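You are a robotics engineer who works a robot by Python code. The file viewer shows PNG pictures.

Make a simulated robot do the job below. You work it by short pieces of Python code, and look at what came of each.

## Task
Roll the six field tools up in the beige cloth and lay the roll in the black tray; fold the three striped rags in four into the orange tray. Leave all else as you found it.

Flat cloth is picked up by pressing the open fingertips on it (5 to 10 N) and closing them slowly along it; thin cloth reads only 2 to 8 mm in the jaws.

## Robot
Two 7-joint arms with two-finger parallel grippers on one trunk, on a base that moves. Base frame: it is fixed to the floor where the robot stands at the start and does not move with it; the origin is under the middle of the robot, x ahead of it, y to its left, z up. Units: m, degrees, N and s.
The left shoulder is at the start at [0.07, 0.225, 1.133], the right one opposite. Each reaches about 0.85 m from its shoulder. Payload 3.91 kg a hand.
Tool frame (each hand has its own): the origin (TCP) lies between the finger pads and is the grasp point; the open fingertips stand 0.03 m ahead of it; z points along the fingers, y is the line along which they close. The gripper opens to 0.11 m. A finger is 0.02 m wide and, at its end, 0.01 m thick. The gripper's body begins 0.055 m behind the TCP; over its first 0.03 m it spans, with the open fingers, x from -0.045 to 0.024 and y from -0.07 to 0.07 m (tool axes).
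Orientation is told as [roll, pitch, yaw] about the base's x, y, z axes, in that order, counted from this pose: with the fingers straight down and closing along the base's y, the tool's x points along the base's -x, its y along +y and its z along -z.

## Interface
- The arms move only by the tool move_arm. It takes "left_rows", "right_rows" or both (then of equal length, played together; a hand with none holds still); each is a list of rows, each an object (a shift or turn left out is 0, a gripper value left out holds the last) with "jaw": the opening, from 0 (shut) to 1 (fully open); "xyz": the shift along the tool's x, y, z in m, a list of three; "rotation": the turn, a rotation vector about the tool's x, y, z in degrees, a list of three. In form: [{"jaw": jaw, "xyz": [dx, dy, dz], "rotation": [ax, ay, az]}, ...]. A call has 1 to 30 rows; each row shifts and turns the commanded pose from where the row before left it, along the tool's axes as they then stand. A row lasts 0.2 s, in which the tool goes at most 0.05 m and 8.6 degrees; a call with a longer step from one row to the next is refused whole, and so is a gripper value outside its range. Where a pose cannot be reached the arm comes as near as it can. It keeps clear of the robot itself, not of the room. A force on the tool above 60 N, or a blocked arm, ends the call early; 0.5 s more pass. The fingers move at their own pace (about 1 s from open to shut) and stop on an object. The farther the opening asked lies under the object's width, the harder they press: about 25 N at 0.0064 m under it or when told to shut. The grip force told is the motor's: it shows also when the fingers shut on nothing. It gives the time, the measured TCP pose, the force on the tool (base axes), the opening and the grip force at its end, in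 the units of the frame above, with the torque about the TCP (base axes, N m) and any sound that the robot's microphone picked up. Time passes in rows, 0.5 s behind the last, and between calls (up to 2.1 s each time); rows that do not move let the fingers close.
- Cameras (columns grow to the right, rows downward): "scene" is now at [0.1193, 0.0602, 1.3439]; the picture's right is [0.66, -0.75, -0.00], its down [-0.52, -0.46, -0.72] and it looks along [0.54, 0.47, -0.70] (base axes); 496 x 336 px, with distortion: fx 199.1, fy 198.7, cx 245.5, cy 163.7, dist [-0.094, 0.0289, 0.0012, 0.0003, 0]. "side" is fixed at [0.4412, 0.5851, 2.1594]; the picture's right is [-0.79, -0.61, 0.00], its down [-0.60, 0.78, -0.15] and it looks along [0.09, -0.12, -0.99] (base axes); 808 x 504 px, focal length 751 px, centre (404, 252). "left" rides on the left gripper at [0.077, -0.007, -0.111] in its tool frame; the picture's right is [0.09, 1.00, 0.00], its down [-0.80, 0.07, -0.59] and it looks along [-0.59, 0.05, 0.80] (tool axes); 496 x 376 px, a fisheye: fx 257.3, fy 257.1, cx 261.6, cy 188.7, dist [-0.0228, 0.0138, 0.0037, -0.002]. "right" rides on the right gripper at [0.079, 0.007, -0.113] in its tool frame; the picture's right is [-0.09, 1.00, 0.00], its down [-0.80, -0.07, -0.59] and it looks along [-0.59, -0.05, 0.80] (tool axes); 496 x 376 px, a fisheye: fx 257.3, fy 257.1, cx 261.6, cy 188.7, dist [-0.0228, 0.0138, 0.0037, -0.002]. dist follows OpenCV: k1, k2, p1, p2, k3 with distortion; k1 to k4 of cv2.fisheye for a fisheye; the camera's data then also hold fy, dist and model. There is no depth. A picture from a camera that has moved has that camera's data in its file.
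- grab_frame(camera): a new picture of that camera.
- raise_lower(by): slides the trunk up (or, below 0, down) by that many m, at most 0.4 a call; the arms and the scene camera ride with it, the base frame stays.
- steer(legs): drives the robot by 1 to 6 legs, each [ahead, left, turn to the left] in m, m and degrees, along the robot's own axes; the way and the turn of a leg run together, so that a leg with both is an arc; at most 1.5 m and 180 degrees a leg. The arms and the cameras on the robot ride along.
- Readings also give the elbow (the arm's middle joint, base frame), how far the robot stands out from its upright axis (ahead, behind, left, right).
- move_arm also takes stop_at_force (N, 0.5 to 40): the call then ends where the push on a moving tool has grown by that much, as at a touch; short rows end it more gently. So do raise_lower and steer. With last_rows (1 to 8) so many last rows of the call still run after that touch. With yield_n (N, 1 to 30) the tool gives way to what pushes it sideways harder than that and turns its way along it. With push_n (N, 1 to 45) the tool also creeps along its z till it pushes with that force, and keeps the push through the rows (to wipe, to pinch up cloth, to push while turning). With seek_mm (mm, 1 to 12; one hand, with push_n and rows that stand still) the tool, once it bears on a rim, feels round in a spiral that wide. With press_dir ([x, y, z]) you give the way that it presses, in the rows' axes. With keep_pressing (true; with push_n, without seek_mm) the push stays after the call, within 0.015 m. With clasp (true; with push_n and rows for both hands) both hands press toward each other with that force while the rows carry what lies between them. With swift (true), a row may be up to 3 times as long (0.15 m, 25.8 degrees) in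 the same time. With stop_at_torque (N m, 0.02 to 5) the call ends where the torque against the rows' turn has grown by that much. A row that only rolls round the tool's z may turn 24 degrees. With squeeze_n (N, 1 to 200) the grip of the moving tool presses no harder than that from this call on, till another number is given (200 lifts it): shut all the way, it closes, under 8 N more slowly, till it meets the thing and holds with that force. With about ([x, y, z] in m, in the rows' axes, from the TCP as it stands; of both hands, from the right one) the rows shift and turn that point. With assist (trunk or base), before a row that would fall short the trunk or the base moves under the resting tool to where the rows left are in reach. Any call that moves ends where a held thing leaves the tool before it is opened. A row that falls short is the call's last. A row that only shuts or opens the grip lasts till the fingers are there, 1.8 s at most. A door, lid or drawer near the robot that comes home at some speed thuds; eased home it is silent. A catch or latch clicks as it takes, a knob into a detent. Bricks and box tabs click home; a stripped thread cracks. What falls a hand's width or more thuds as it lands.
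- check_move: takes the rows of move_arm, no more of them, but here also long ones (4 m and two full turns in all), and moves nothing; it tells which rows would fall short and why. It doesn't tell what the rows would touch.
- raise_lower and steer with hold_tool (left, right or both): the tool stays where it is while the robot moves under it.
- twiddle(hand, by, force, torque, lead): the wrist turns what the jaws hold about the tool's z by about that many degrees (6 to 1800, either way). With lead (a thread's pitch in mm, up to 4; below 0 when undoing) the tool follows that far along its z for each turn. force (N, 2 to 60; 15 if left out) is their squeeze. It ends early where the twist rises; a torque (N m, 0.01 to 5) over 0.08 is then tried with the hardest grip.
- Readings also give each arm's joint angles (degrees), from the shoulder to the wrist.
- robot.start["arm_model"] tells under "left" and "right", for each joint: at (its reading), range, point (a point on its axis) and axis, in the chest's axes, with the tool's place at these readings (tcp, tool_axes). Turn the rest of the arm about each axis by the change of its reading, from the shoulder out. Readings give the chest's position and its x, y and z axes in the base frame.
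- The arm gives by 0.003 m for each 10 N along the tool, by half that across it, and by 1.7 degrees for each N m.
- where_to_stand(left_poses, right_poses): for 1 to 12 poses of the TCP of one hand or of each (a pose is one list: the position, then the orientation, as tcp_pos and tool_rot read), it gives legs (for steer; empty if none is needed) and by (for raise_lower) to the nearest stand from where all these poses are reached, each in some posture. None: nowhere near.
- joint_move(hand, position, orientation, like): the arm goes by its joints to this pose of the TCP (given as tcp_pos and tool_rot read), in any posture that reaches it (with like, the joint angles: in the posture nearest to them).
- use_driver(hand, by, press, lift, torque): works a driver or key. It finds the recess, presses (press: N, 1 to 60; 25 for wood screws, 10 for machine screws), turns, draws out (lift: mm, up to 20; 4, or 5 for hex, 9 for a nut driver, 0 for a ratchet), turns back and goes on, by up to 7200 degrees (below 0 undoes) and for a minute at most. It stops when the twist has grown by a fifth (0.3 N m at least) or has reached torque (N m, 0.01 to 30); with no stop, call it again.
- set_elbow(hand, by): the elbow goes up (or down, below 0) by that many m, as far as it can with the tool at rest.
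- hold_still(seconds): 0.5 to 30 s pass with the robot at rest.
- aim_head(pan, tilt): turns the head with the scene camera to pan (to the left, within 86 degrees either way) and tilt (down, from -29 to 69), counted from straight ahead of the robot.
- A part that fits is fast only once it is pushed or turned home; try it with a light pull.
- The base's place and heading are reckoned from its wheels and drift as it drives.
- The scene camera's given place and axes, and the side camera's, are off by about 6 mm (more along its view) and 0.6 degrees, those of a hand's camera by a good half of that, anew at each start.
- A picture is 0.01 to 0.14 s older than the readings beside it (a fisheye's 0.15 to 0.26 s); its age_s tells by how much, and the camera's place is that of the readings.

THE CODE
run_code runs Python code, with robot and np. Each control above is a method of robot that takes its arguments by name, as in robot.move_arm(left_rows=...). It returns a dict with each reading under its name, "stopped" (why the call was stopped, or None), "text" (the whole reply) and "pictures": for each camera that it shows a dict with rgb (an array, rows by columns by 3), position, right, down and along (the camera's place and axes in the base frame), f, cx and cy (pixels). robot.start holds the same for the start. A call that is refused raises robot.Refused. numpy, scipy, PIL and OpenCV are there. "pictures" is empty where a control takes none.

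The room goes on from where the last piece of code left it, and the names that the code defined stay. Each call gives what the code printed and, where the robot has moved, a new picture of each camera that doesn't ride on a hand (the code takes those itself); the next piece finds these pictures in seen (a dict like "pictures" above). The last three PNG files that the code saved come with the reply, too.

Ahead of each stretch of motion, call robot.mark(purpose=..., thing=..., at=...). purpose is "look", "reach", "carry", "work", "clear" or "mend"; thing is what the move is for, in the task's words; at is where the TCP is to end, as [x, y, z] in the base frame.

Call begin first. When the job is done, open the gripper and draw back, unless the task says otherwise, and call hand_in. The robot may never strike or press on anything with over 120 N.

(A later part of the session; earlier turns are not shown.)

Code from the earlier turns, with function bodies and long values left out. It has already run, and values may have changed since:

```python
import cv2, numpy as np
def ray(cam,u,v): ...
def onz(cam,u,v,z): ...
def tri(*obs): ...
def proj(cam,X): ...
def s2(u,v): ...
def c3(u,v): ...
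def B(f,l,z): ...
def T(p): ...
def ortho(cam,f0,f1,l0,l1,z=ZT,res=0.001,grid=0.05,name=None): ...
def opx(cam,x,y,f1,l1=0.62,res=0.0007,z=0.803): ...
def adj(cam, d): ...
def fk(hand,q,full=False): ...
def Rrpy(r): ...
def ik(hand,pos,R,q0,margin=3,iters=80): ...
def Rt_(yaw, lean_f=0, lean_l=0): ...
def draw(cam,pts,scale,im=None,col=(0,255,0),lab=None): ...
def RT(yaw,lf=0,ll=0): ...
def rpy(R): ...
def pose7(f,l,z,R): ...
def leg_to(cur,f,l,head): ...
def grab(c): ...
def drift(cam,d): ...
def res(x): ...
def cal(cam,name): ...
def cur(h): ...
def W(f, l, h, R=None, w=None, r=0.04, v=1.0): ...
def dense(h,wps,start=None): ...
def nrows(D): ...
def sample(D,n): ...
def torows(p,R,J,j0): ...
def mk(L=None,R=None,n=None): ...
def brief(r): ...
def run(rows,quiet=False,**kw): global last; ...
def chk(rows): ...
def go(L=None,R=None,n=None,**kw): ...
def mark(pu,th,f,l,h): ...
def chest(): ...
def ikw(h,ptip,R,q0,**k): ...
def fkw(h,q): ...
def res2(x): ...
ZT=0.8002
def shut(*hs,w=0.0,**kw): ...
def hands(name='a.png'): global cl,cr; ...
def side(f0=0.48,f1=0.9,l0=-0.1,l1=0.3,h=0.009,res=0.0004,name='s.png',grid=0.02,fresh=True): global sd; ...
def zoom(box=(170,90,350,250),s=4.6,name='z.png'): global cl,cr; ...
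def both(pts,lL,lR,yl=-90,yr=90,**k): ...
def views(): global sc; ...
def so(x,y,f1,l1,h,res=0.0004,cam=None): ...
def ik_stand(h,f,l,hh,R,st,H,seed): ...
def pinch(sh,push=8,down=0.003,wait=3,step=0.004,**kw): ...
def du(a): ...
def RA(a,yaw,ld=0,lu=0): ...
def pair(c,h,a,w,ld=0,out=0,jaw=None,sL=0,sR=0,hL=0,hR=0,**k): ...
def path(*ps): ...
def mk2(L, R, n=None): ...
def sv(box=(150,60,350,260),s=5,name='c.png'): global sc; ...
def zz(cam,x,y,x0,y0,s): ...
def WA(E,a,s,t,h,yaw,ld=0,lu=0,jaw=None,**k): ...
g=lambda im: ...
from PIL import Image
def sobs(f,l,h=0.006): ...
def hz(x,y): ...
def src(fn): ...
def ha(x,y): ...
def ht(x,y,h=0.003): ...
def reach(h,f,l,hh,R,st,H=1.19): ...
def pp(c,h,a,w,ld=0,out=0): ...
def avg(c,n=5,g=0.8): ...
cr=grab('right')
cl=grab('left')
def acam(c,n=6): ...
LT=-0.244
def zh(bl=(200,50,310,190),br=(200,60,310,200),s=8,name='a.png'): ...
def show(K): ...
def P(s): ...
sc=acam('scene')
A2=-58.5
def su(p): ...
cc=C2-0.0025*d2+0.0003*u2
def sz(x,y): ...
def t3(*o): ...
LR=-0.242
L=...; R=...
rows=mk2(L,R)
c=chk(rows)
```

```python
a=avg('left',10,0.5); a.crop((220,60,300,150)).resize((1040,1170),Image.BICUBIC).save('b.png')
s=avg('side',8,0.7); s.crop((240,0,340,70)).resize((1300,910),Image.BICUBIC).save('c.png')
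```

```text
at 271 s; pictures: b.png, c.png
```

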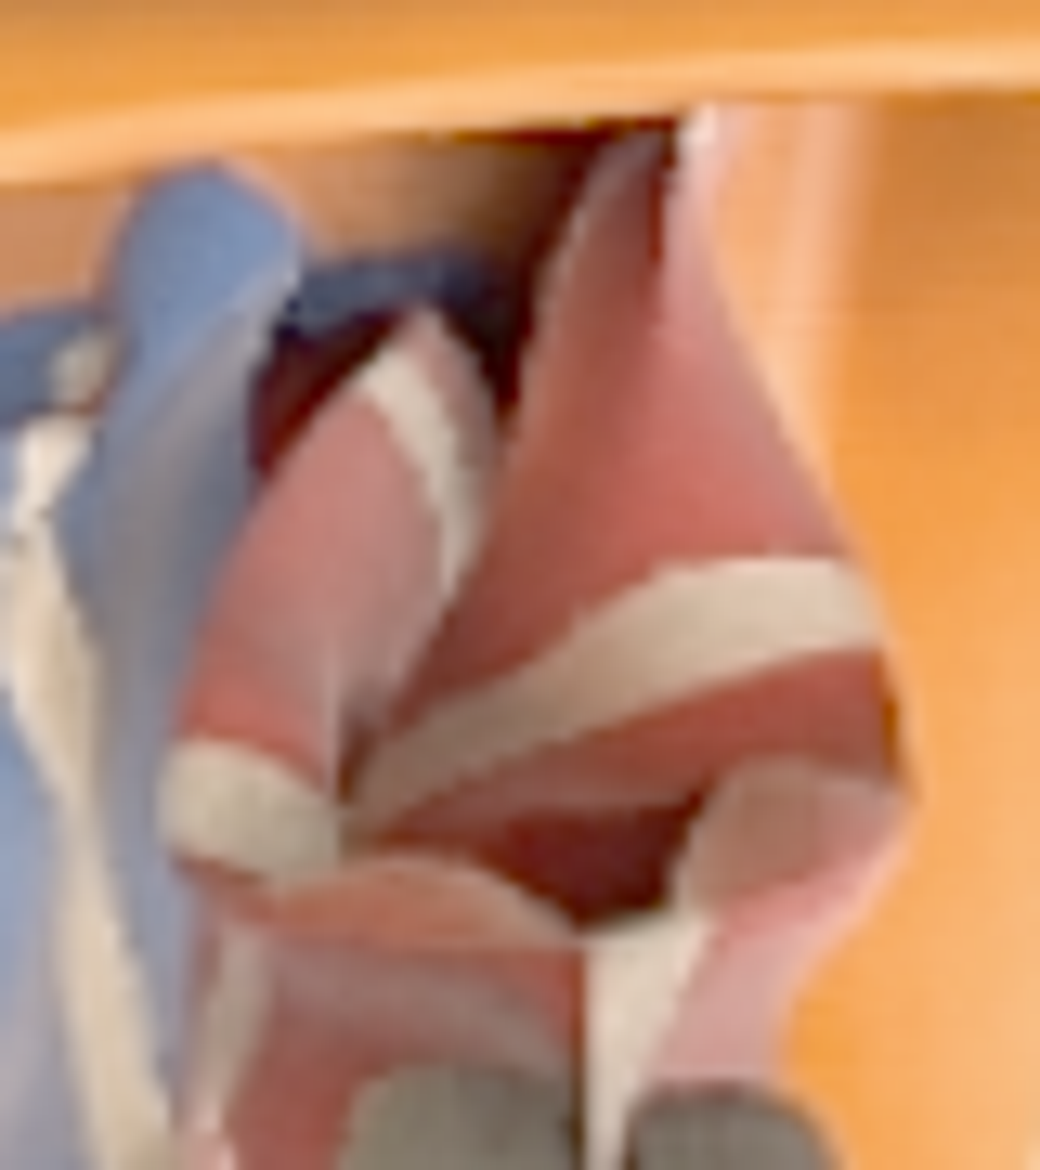

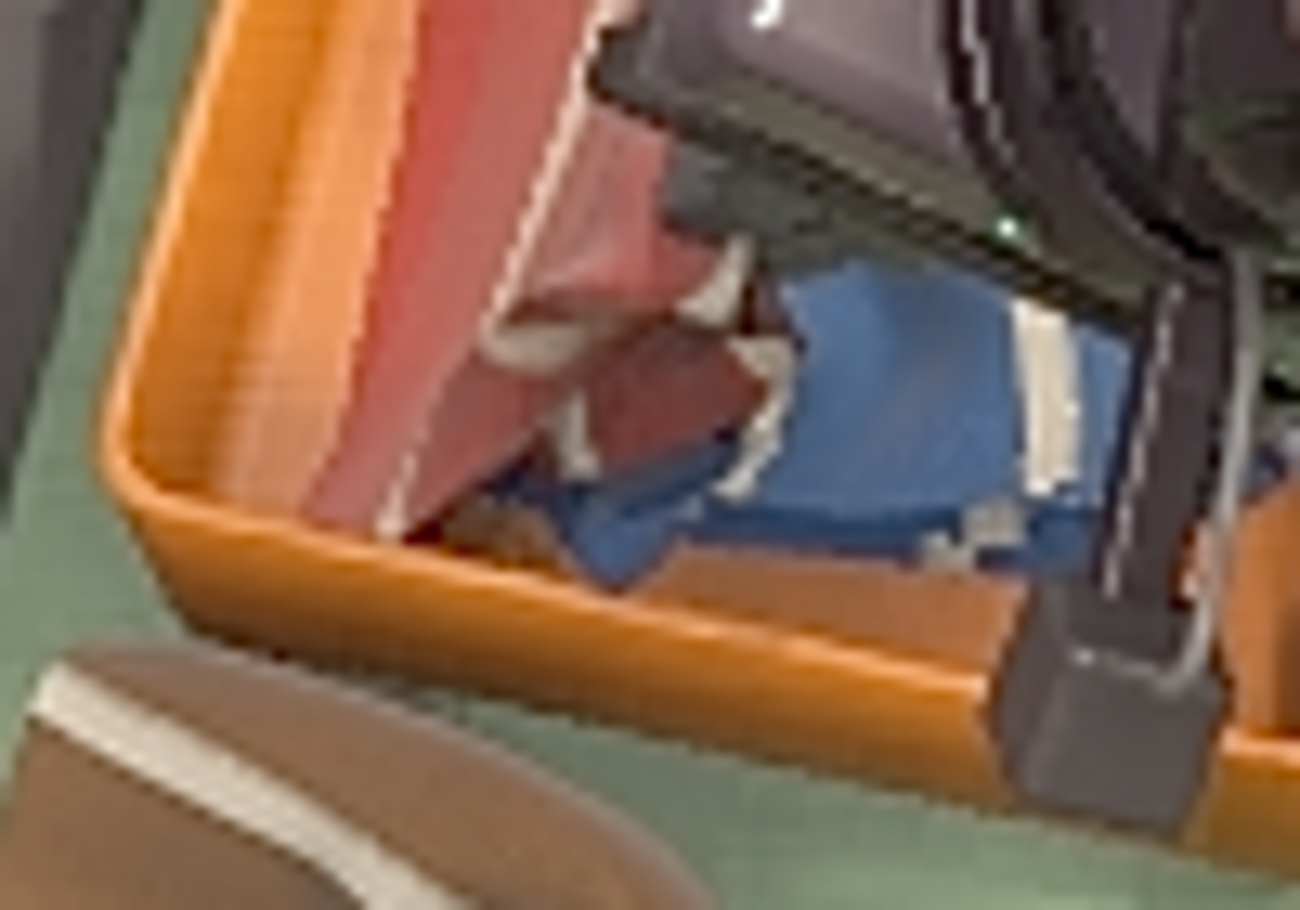

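```python
mark('carry','red rag',0.916,LR,0.028)
L,R=path(pair((0.928,LR),0.078,0,0.095,31,8,0.0,r=0.01,v=0.4),pair((0.912,LR),0.054,0,0.095,26,8,0.0,r=0.008,v=0.4),pair((0.916,LR),0.028,0,0.095,22,8,0.0,v=0.3))
r=run(mk2(L,R)); zh((170,40,400,200),(120,50,350,210),4,'b.png')
```

```text
left tip f,l,h [ 0.9151 -0.195   0.028 ] rpy [ 22.5  -7.6 -91.3] F [-2.  -2.7  1.8] open 0.0019 grip 24.9 q [  96   -1 -118   69  -54   -5   81]
right tip f,l,h [ 0.916  -0.2896  0.0281] rpy [-21.9  -8.   91.5] F [1.6 2.9 0.8] open 0.0026 grip 25.0 q [ 100   33 -122   84  -42    1   45]
t 273.3 chest z 1.1888 stopped None ["left joints allow a turn about the tool's z of: [270.0, -220.0]", "right joints allow a turn about the tool's z of: [150.0, -230.0]"]
at 273 s; pictures: scene, side, b.png
```

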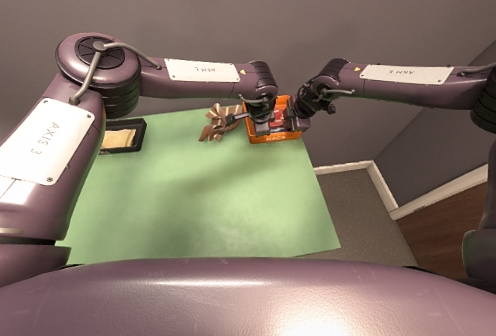

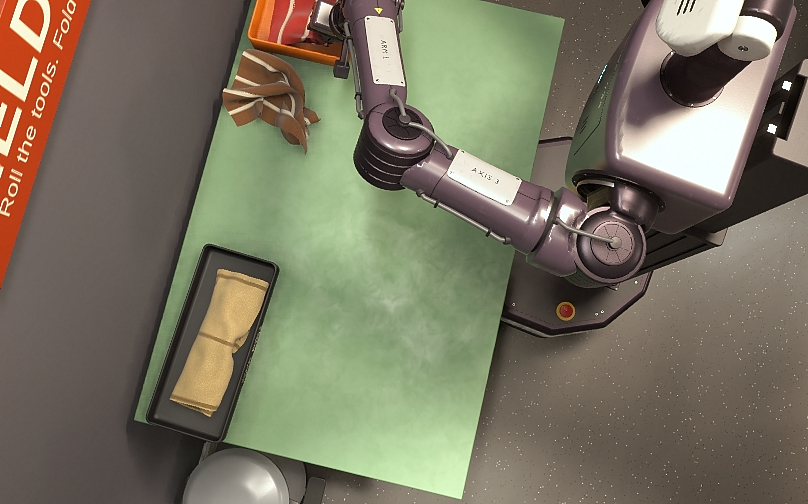

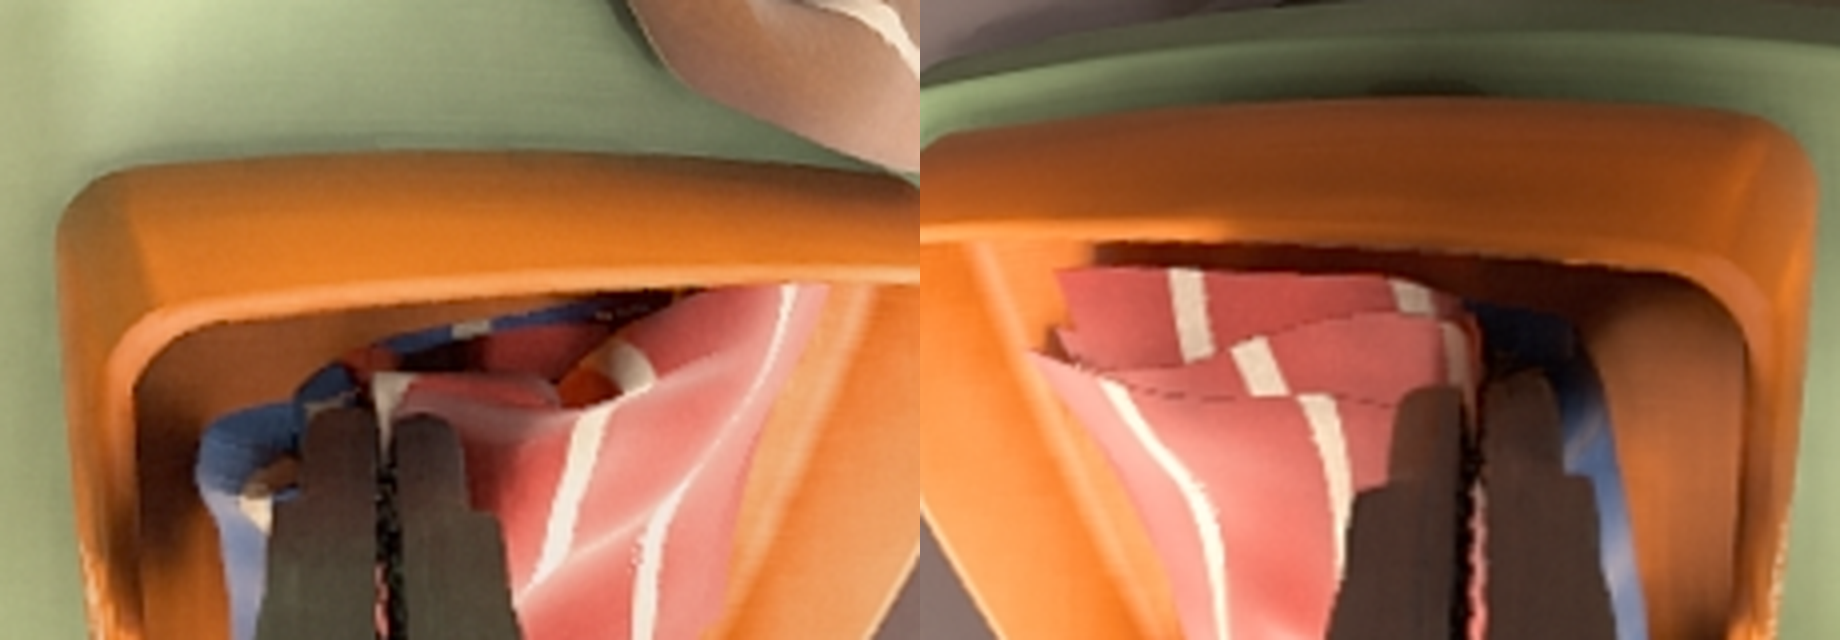

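```python
mark('clear','red rag',0.885,-0.22,0.11)
r=run({'left_rows':[{'jaw':0.017/0.11}],'right_rows':[{'jaw':0.017/0.11}]},quiet=True)
L,R=path(pair((0.907,LR),0.06,0,0.097,20,8,0.017,r=0.01,v=0.4),pair((0.885,-0.22),0.11,0,0.125,10,6,0.035))
r=run(mk2(L,R)); hands(); sv()
o=Image.new('RGB',(1600,800))
ortho(cl,0.86,1.06,-0.345,-0.145,z=ZT+0.025,res=0.00025,grid=0.02,name='t1.png'); ortho(cr,0.86,1.06,-0.345,-0.145,z=ZT+0.025,res=0.00025,grid=0.02,name='t2.png')
o.paste(Image.open('t1.png'),(0,0)); o.paste(Image.open('t2.png'),(800,0)); 
hands(); sv(); o.save('b.png')
```

```text
left tip f,l,h [ 0.8847 -0.1571  0.1099] rpy [ 10.   -5.8 -90.3] F [-0.3  0.9 -1.2] open 0.0352 grip 0.1 q [ 106    6 -112   74  -66   12   79]
right tip f,l,h [ 0.8844 -0.2825  0.1108] rpy [-10.3  -6.2  90.4] F [0.2 1.3 0.5] open 0.0355 grip 0.1 q [ 110   30 -120   84  -60   16   49]
t 277.0 chest z 1.1886 stopped None ["left joints allow a turn about the tool's z of: [270.0, -100.0]", "right joints allow a turn about the tool's z of: [130.0, -230.0]"]
at 277 s; pictures: scene, side, a.png, c.png, b.png
```

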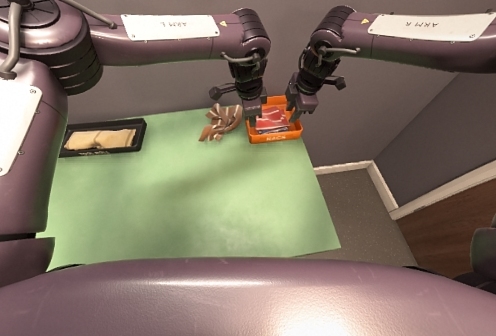

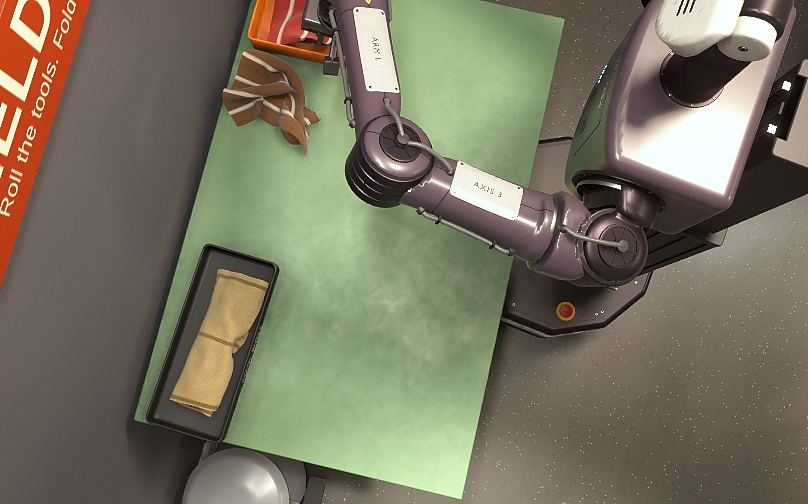

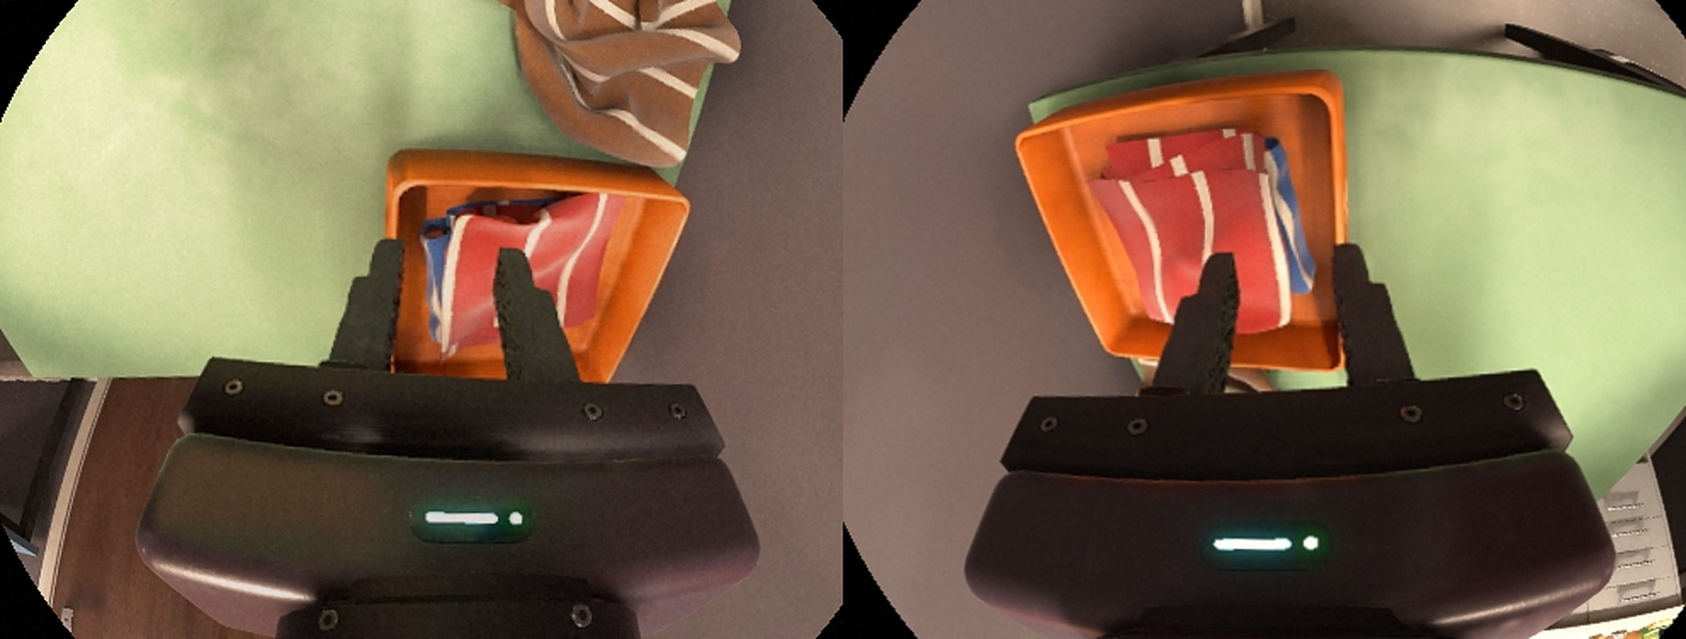

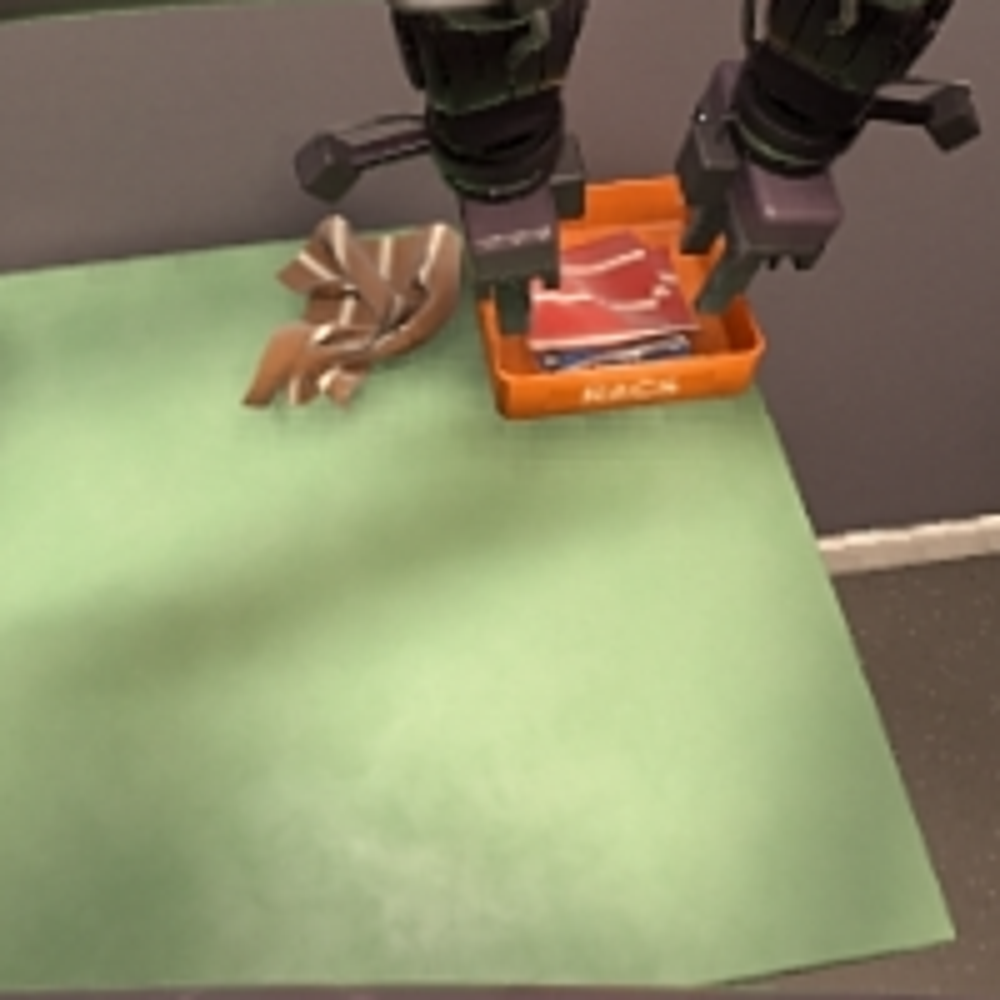

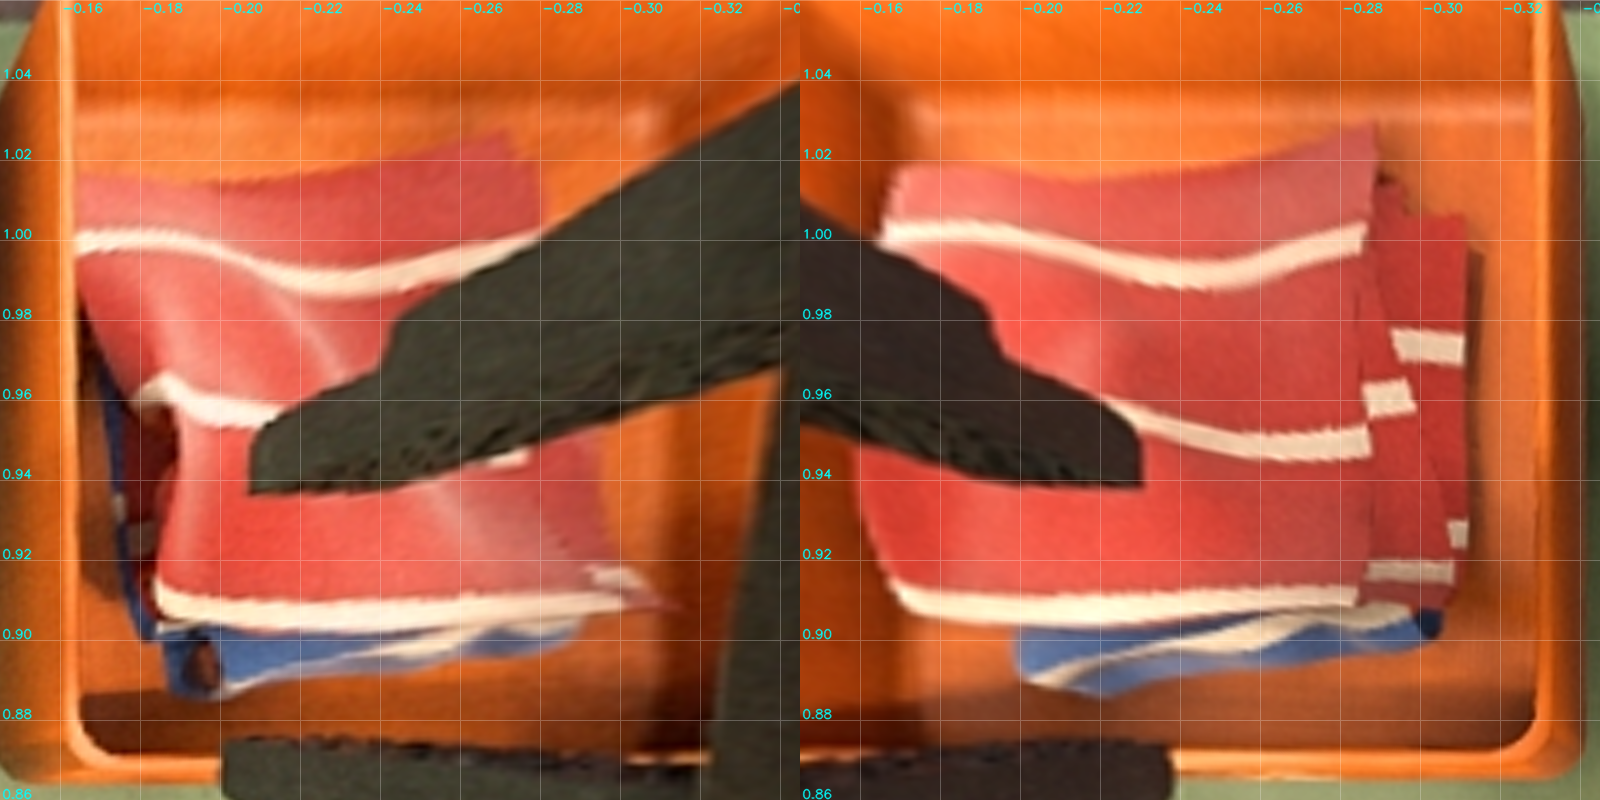

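```python
sd=acam('side',8); 
sd2=dict(sd); sd2['rgb']=np.clip((sd['rgb']/255.)**0.75*255,0,255).astype(np.uint8)
ortho(sd2,0.87,1.10,-0.17,0.06,z=ZT+0.01,res=0.0002,grid=0.02,name='s.png')
s=avg('scene',10,0.8); s.crop((192,98,248,148)).resize((1120,1000),Image.BICUBIC).save('b.png')
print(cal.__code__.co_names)
```

```text
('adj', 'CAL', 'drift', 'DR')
at 277 s; pictures: s.png, b.png
```

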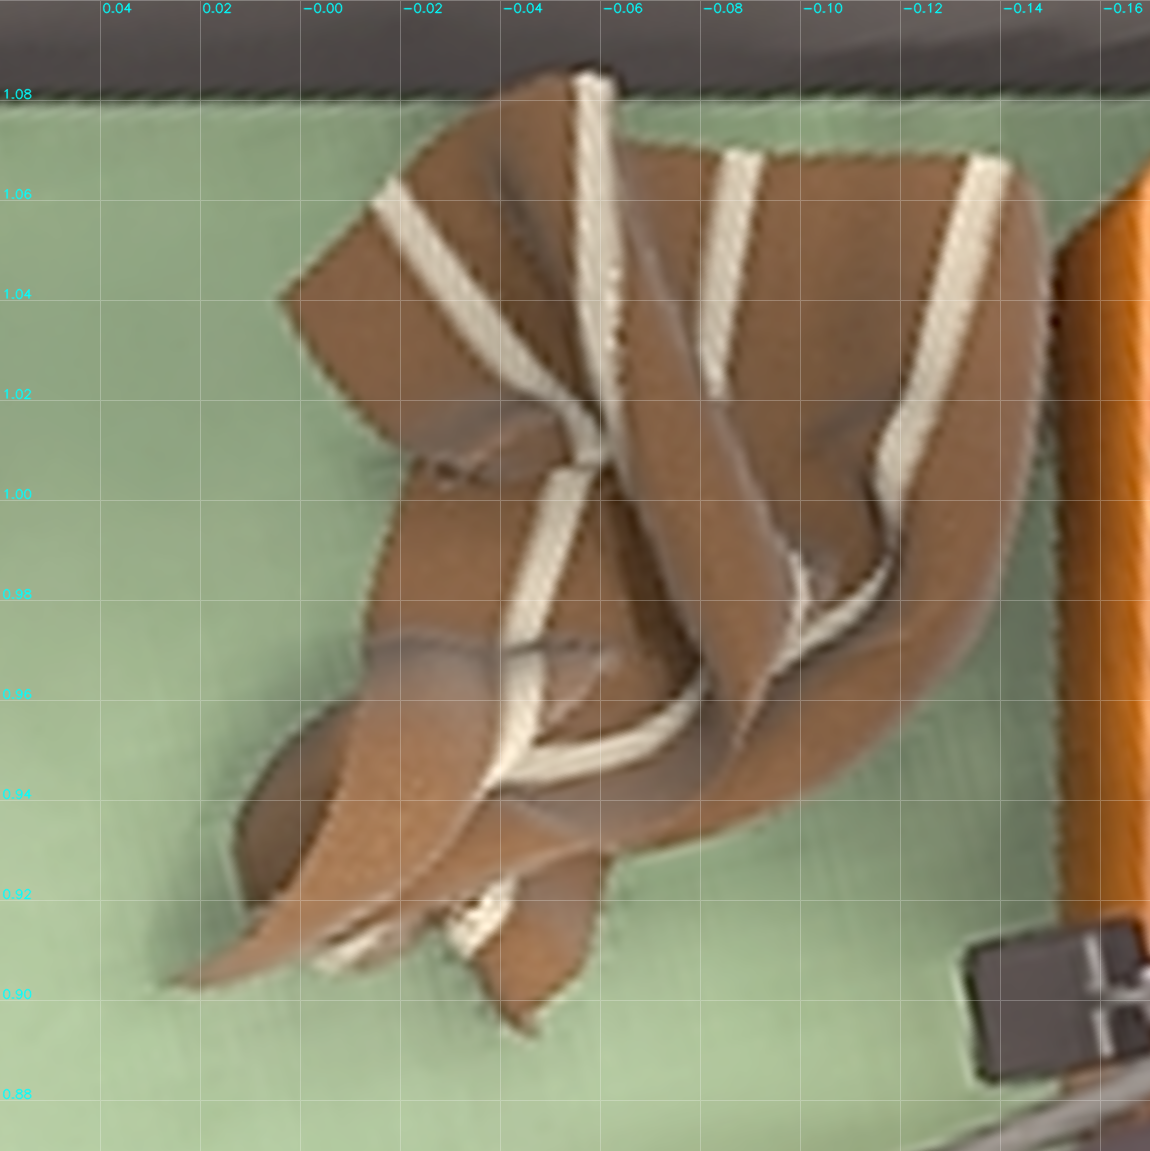

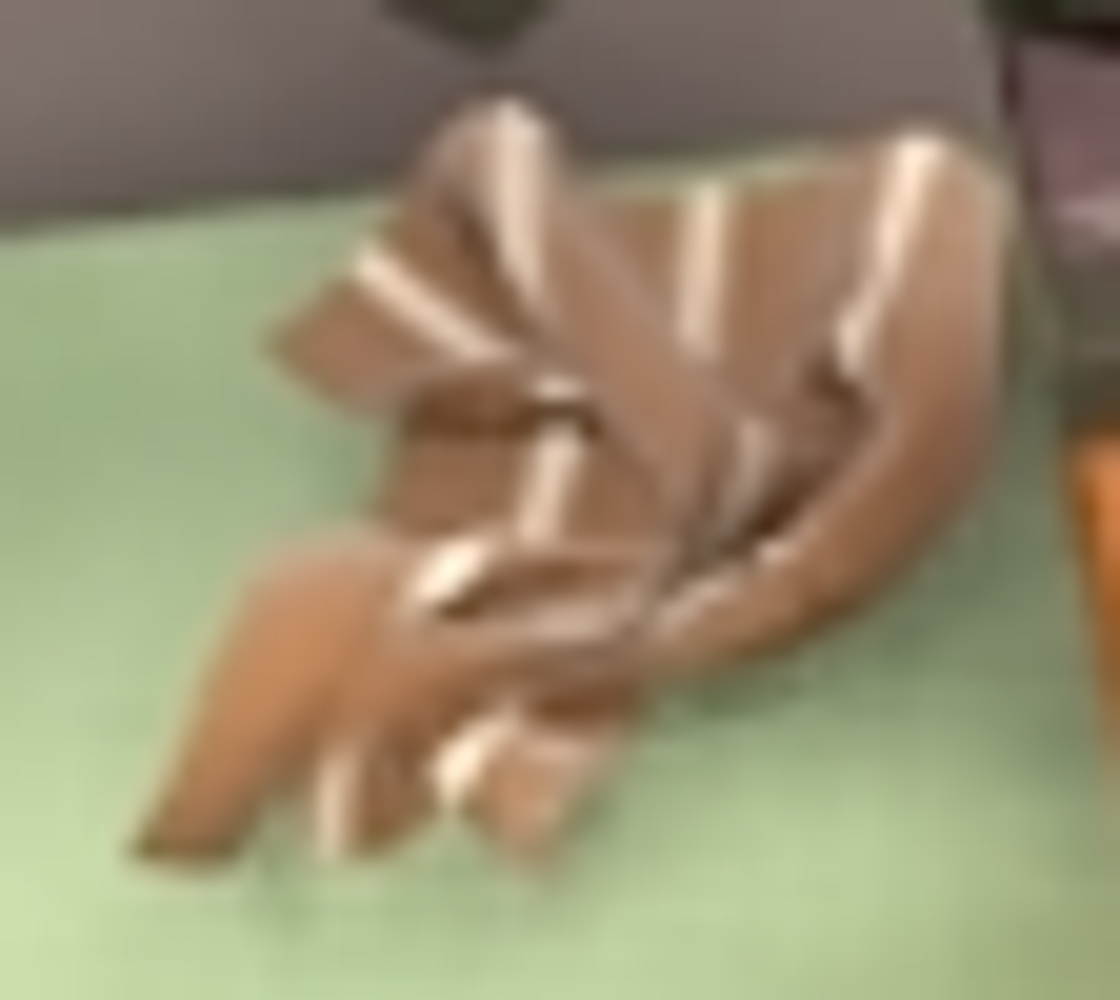

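```python
show({'pre':[('left',0.885,0.035,0.07,RT(-90,8,-5)),('right',0.88,-0.075,0.075,RT(90,10,16))],
 'B':[('right',0.90,-0.045,0.0,RT(90,0,10)),('right',0.90,-0.045,0.0,RT(90,0,20)),('right',0.90,-0.045,0.0,RT(70,5,10))]})
mark('reach','brown rag',0.885,-0.02,0.07)
L=[W(0.875,-0.05,0.11,RT(-90,9,-5),0.04),W(0.885,0.035,0.07,RT(-90,8,-5),0.04)]
R=[W(0.875,-0.17,0.11,RT(90,10,12),0.04),W(0.88,-0.075,0.075,RT(90,10,16),0.04)]
rows=mk2(L,R); c=chk(rows)
if 'every row' in c['text']:
    r=run(rows); hands()
```

```text
pre        ([107, 34, -121, 93, -60, 8, 67], 0.0002) ([100, 10, -113, 77, -52, 13, 64], 0.0)
  B          ([89, -15, -124, 38, -58, 32, 55], 0.0) ([88, -5, -118, 47, -50, 30, 55], 0.0) ([89, -9, -117, 49, -57, 19, 76], 0.0)
7 rows: every row is in reach
left tip f,l,h [0.8853 0.0352 0.0706] rpy [  7.8  -5.  -90.7] F [-0.   0.9  2.6] open 0.04 grip 0.1 q [ 107   36 -119   94  -62    7   66]
right tip f,l,h [ 0.8795 -0.075   0.0742] rpy [ -9.9 -15.8  91.3] F [-0.1  1.5  0.6] open 0.0394 grip 0.0 q [ 100   10 -112   78  -53   13   64]
t 279.6 chest z 1.1897 stopped None ["left joints allow a turn about the tool's z of: [250.0, -110.0]", "right joints allow a turn about the tool's z of: [130.0, -260.0]"]
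at 280 s; pictures: scene, side, a.png
```

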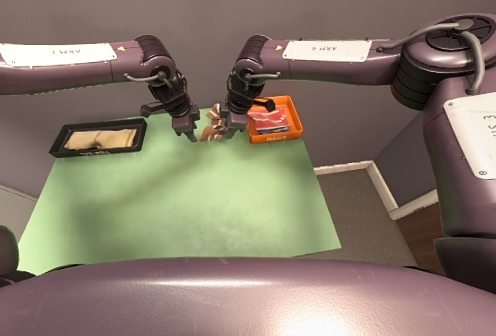

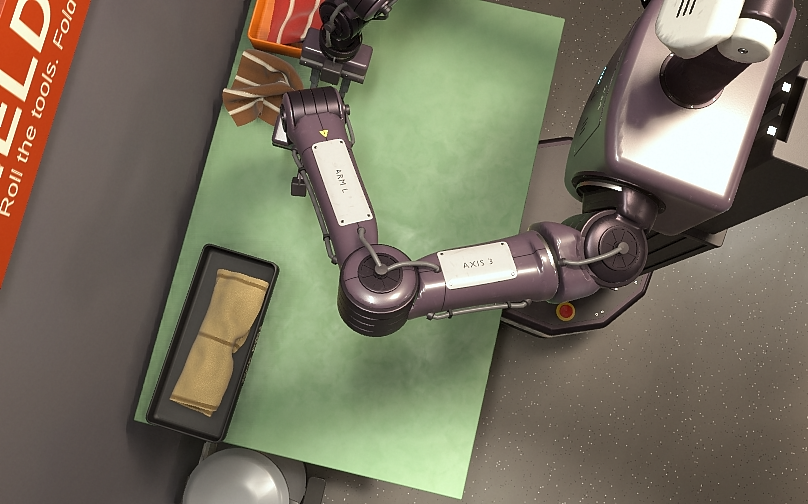

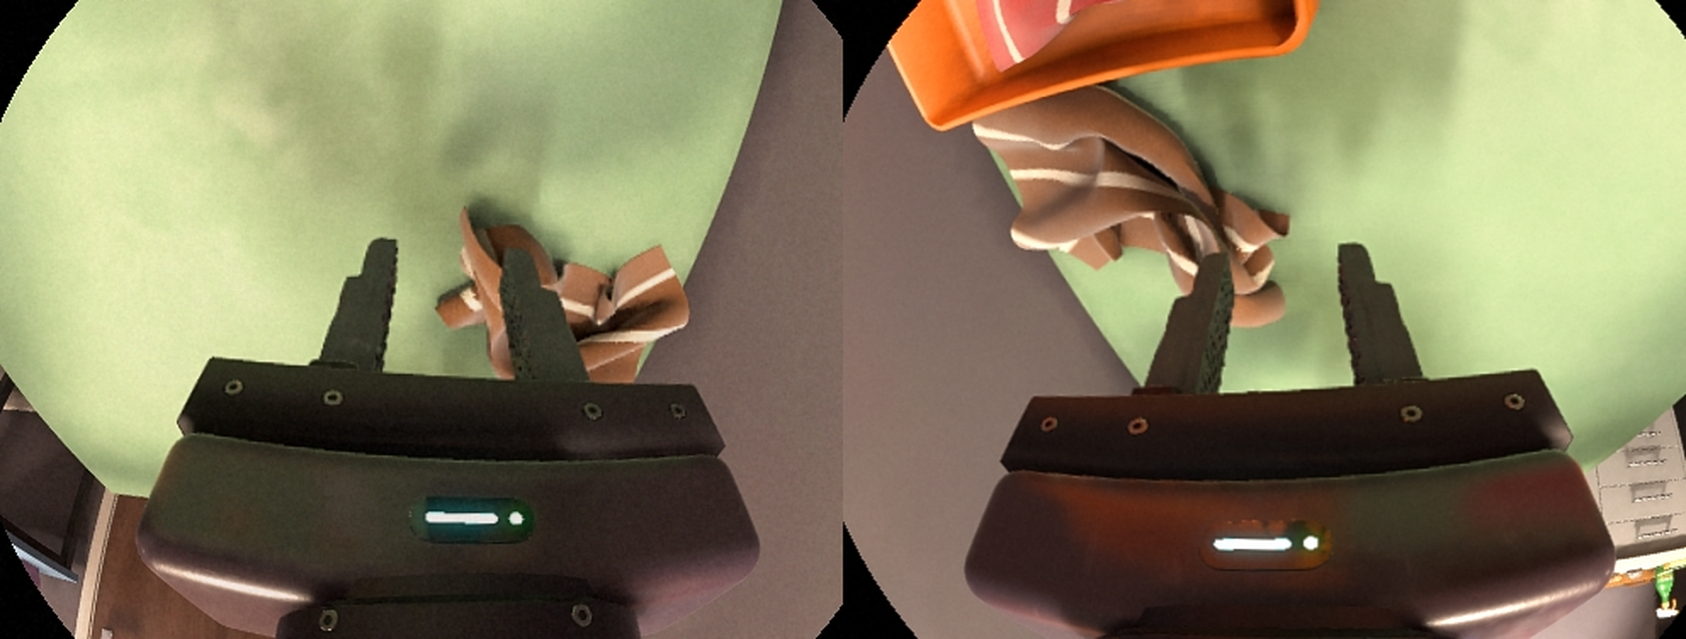

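```python
a=avg('left',8); a.crop((245,110,345,210)).resize((1200,1200),Image.BICUBIC).save('a.png')
a=avg('right',8); a.crop((195,100,285,200)).resize((1080,1200),Image.BICUBIC).save('b.png')
s=avg('scene',10,0.8); s.crop((192,108,238,148)).resize((1150,1000),Image.BICUBIC).save('c.png'); sc=cal(grab('scene'),'scene')
```

```text
at 280 s; pictures: a.png, b.png, c.png
```

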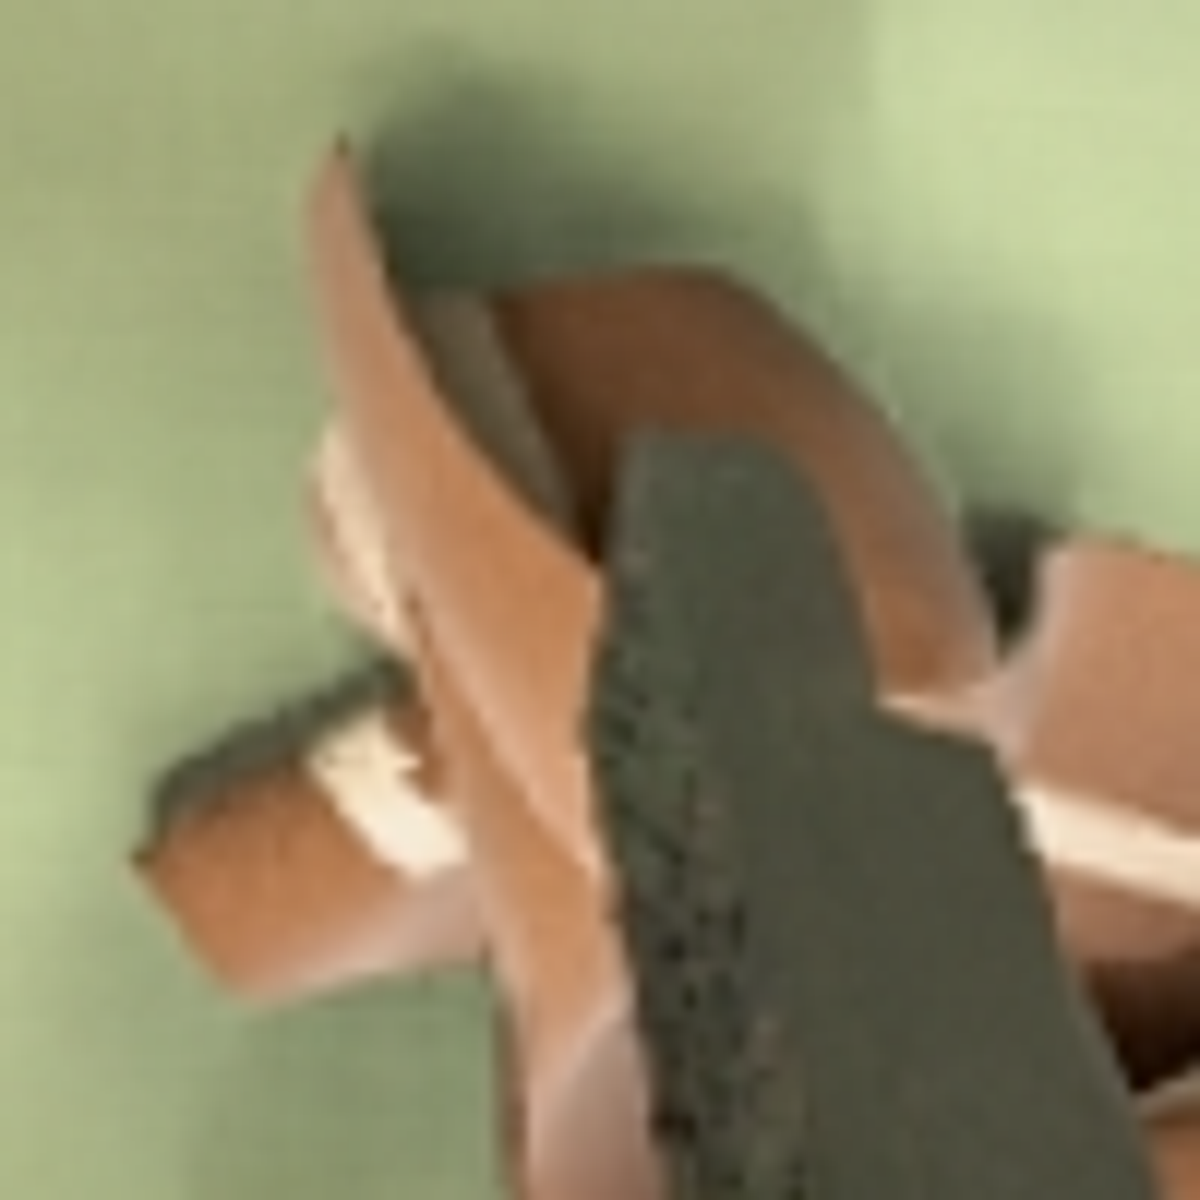

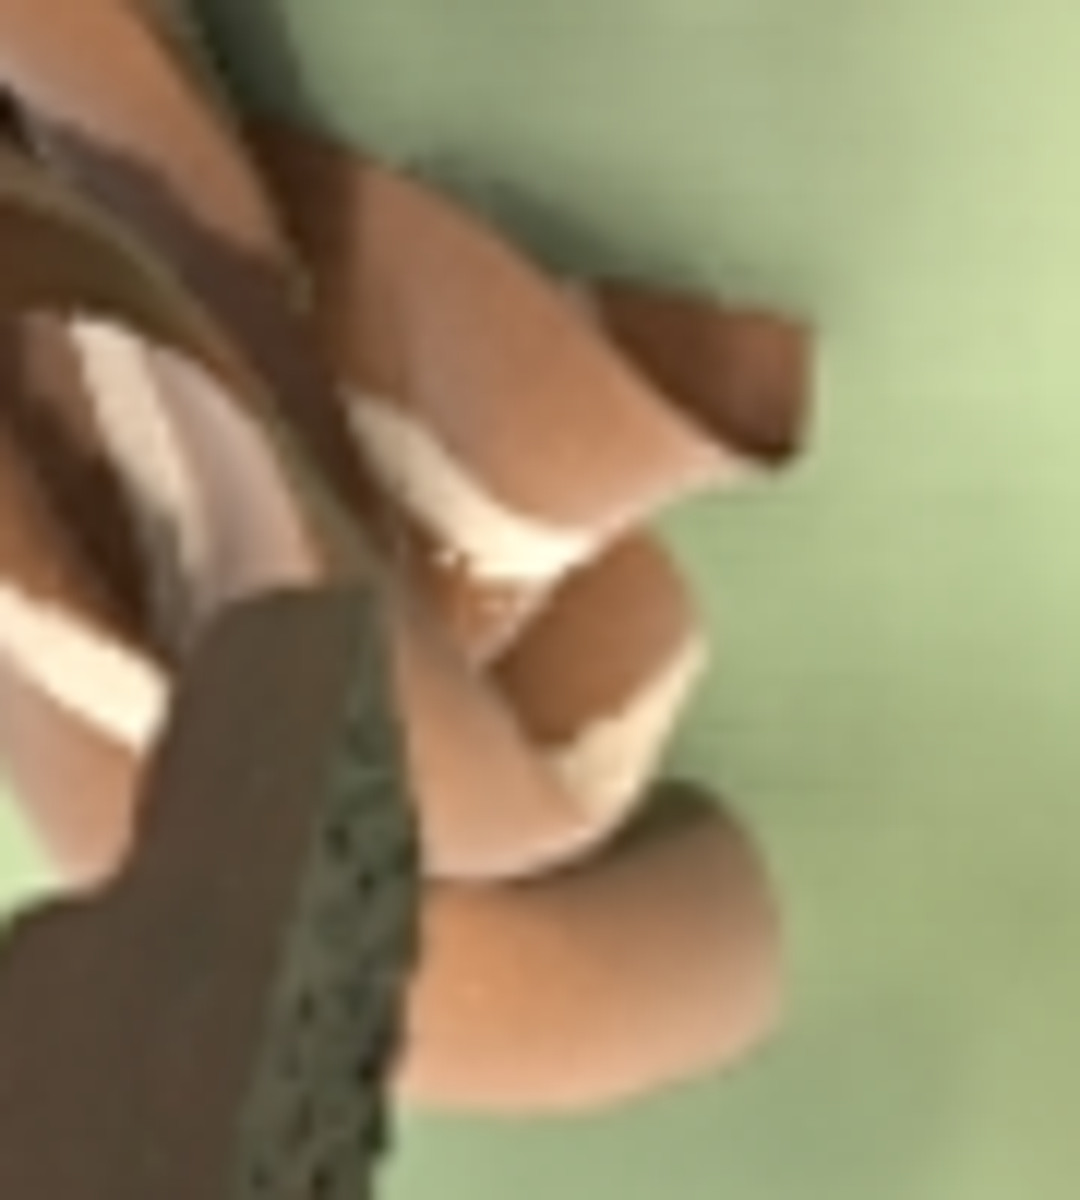

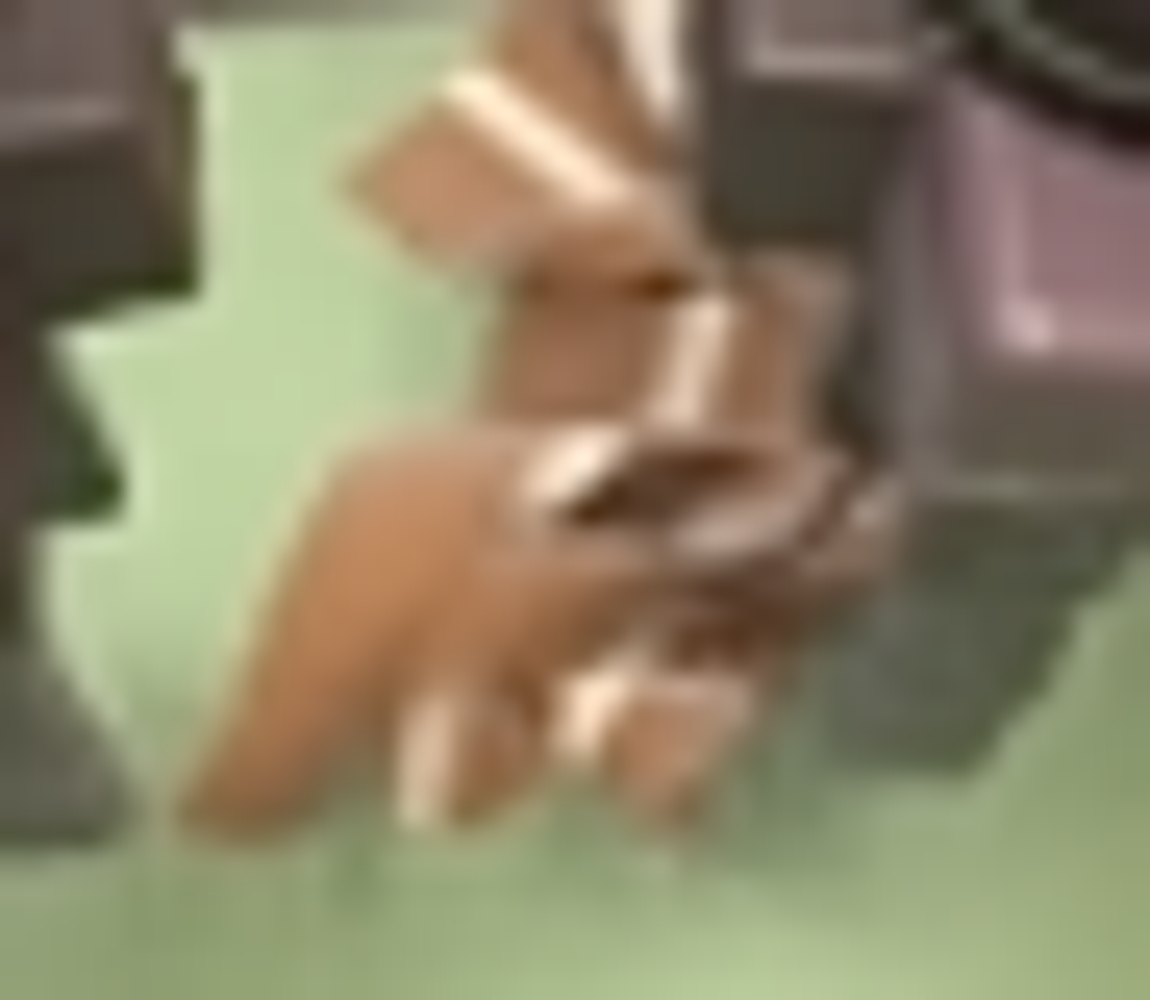

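```python
hands()
sdd=dict(sd); sdd['position']=np.array(sd['position'])+B(-0.002,0.0035,0)
def S_(x,y):
    uv=proj(sd,B(1.10-y*0.0002,0.06-x*0.0002,ZT+0.01))[0]; return (sdd,uv[0],uv[1])
def L_(x,y): return (cl,245+(x+.5)/12-.5,110+(y+.5)/12-.5)
def R_(x,y): return (cr,195+(x+.5)/12-.5,100+(y+.5)/12-.5)
def C_(x,y): return (sc,192+(x+.5)/25-.5,108+(y+.5)/25-.5)
print('A tip L+S',t3(L_(343,135),S_(160,988)),'L+C',t3(L_(343,135),C_(175,825)))
print('B tip L+S',t3(L_(130,860),S_(535,1035)))
for p in [(780,470),(812,325),(590,290),(810,440)]: print('B',p,t3(L_(130,860),R_(*p)),t3(S_(535,1035),R_(*p)))
print('B stripe end',t3(L_(335,740),R_(585,555)),t3(L_(335,740),S_(460,948)))
print('stripe2 end',t3(L_(325,440),R_(705,650)),t3(S_(318,965),R_(705,650)))
def back(cam,P,x0,y0,s): 
    uv=proj(cam,B(P[0],P[1],ZT+P[2]))[0]; return np.round(((uv[0]-x0+.5)*s,(uv[1]-y0+.5)*s))
# side-edge points of B and A: candidates along the side-camera ray
for nm,(x,y) in {'Bside1':(585,965),'Bside2':(603,900),'Aside1':(250,935),'Aside2':(320,850),'Aside3':(355,720),'Aend':(230,985)}.items():
    o=S_(x,y); out=[]
    for h in (0.005,0.015,0.025,0.035,0.045):
        p=onz(o[0],o[1],o[2],ZT+h); q=T(p); out.append((h,np.round(q[:2],3).tolist(),back(cl,(q[0],q[1],h),245,110,12).tolist(),back(cr,(q[0],q[1],h),195,100,12).tolist()))
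    print(nm); [print('   ',z) for z in out]
```

```text
A tip L+S (array([0.8985, 0.0342, 0.0213]), np.float64(0.0003)) L+C (array([0.9011, 0.03  , 0.0144]), np.float64(0.0009))
B tip L+S (array([ 0.8916, -0.0448,  0.0055]), np.float64(0.0003))
B (780, 470) (array([ 0.8908, -0.0373,  0.0145]), np.float64(0.001)) (array([ 0.8901, -0.041 ,  0.0187]), np.float64(0.0007))
B (812, 325) (array([ 0.8906, -0.0444,  0.0057]), np.float64(0.0007)) (array([ 0.8908, -0.0446,  0.0059]), np.float64(0.001))
B (590, 290) (array([ 0.8992, -0.0478,  0.0045]), np.float64(0.0077)) (array([ 0.8998, -0.0467,  0.0036]), np.float64(0.0075))
B (810, 440) (array([ 0.8899, -0.0386,  0.0126]), np.float64(0.0002)) (array([ 0.8894, -0.0416,  0.0161]), np.float64(0.0005))
B stripe end (array([ 0.9078, -0.0264,  0.0127]), np.float64(0.0015)) (array([ 0.9079, -0.0288,  0.0092]), np.float64(0.0007))
stripe2 end (array([ 0.9046, -0.0038,  0.0011]), np.float64(0.0003)) (array([ 0.9059, -0.0026, -0.    ]), np.float64(0.0012))
Bside1
    (0.005, [0.906, -0.055], [283.0, 940.0], [589.0, 213.0])
    (0.015, [0.904, -0.052], [281.0, 991.0], [595.0, 326.0])
    (0.025, [0.902, -0.049], [279.0, 1046.0], [602.0, 444.0])
    (0.035, [0.9, -0.046], [276.0, 1104.0], [609.0, 569.0])
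    (0.045, [0.898, -0.043], [274.0, 1168.0], [617.0, 700.0])
Bside2
    (0.005, [0.919, -0.059], [419.0, 966.0], [416.0, 179.0])
    (0.015, [0.917, -0.056], [420.0, 1017.0], [419.0, 290.0])
    (0.025, [0.915, -0.053], [422.0, 1071.0], [423.0, 407.0])
    (0.035, [0.913, -0.049], [424.0, 1130.0], [427.0, 531.0])
    (0.045, [0.911, -0.046], [426.0, 1192.0], [432.0, 661.0])
Aside1
    (0.005, [0.912, 0.012], [446.0, 295.0], [638.0, 803.0])
    (0.015, [0.91, 0.015], [449.0, 331.0], [645.0, 905.0])
    (0.025, [0.908, 0.017], [453.0, 372.0], [652.0, 1010.0])
    (0.035, [0.906, 0.02], [457.0, 416.0], [659.0, 1119.0])
    (0.045, [0.904, 0.022], [461.0, 464.0], [666.0, 1231.0])
Aside2
    (0.005, [0.929, -0.002], [627.0, 448.0], [430.0, 692.0])
    (0.015, [0.927, 0.001], [636.0, 488.0], [434.0, 794.0])
    (0.025, [0.925, 0.003], [646.0, 532.0], [439.0, 901.0])
    (0.035, [0.923, 0.006], [656.0, 580.0], [444.0, 1012.0])
    (0.045, [0.92, 0.009], [668.0, 632.0], [450.0, 1126.0])
Aside3
    (0.005, [0.955, -0.009], [905.0, 523.0], [141.0, 633.0])
    (0.015, [0.953, -0.006], [922.0, 565.0], [141.0, 734.0])
    (0.025, [0.951, -0.003], [940.0, 609.0], [143.0, 839.0])
    (0.035, [0.948, -0.001], [960.0, 658.0], [145.0, 948.0])
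    (0.045, [0.946, 0.002], [981.0, 710.0], [147.0, 1061.0])
Aend
    (0.005, [0.902, 0.016], [324.0, 247.0], [751.0, 836.0])
    (0.015, [0.9, 0.019], [324.0, 283.0], [759.0, 938.0])
    (0.025, [0.898, 0.021], [323.0, 322.0], [766.0, 1043.0])
    (0.035, [0.896, 0.024], [321.0, 365.0], [775.0, 1152.0])
    (0.045, [0.894, 0.026], [320.0, 412.0], [783.0, 1264.0])
at 280 s; pictures: a.png
```

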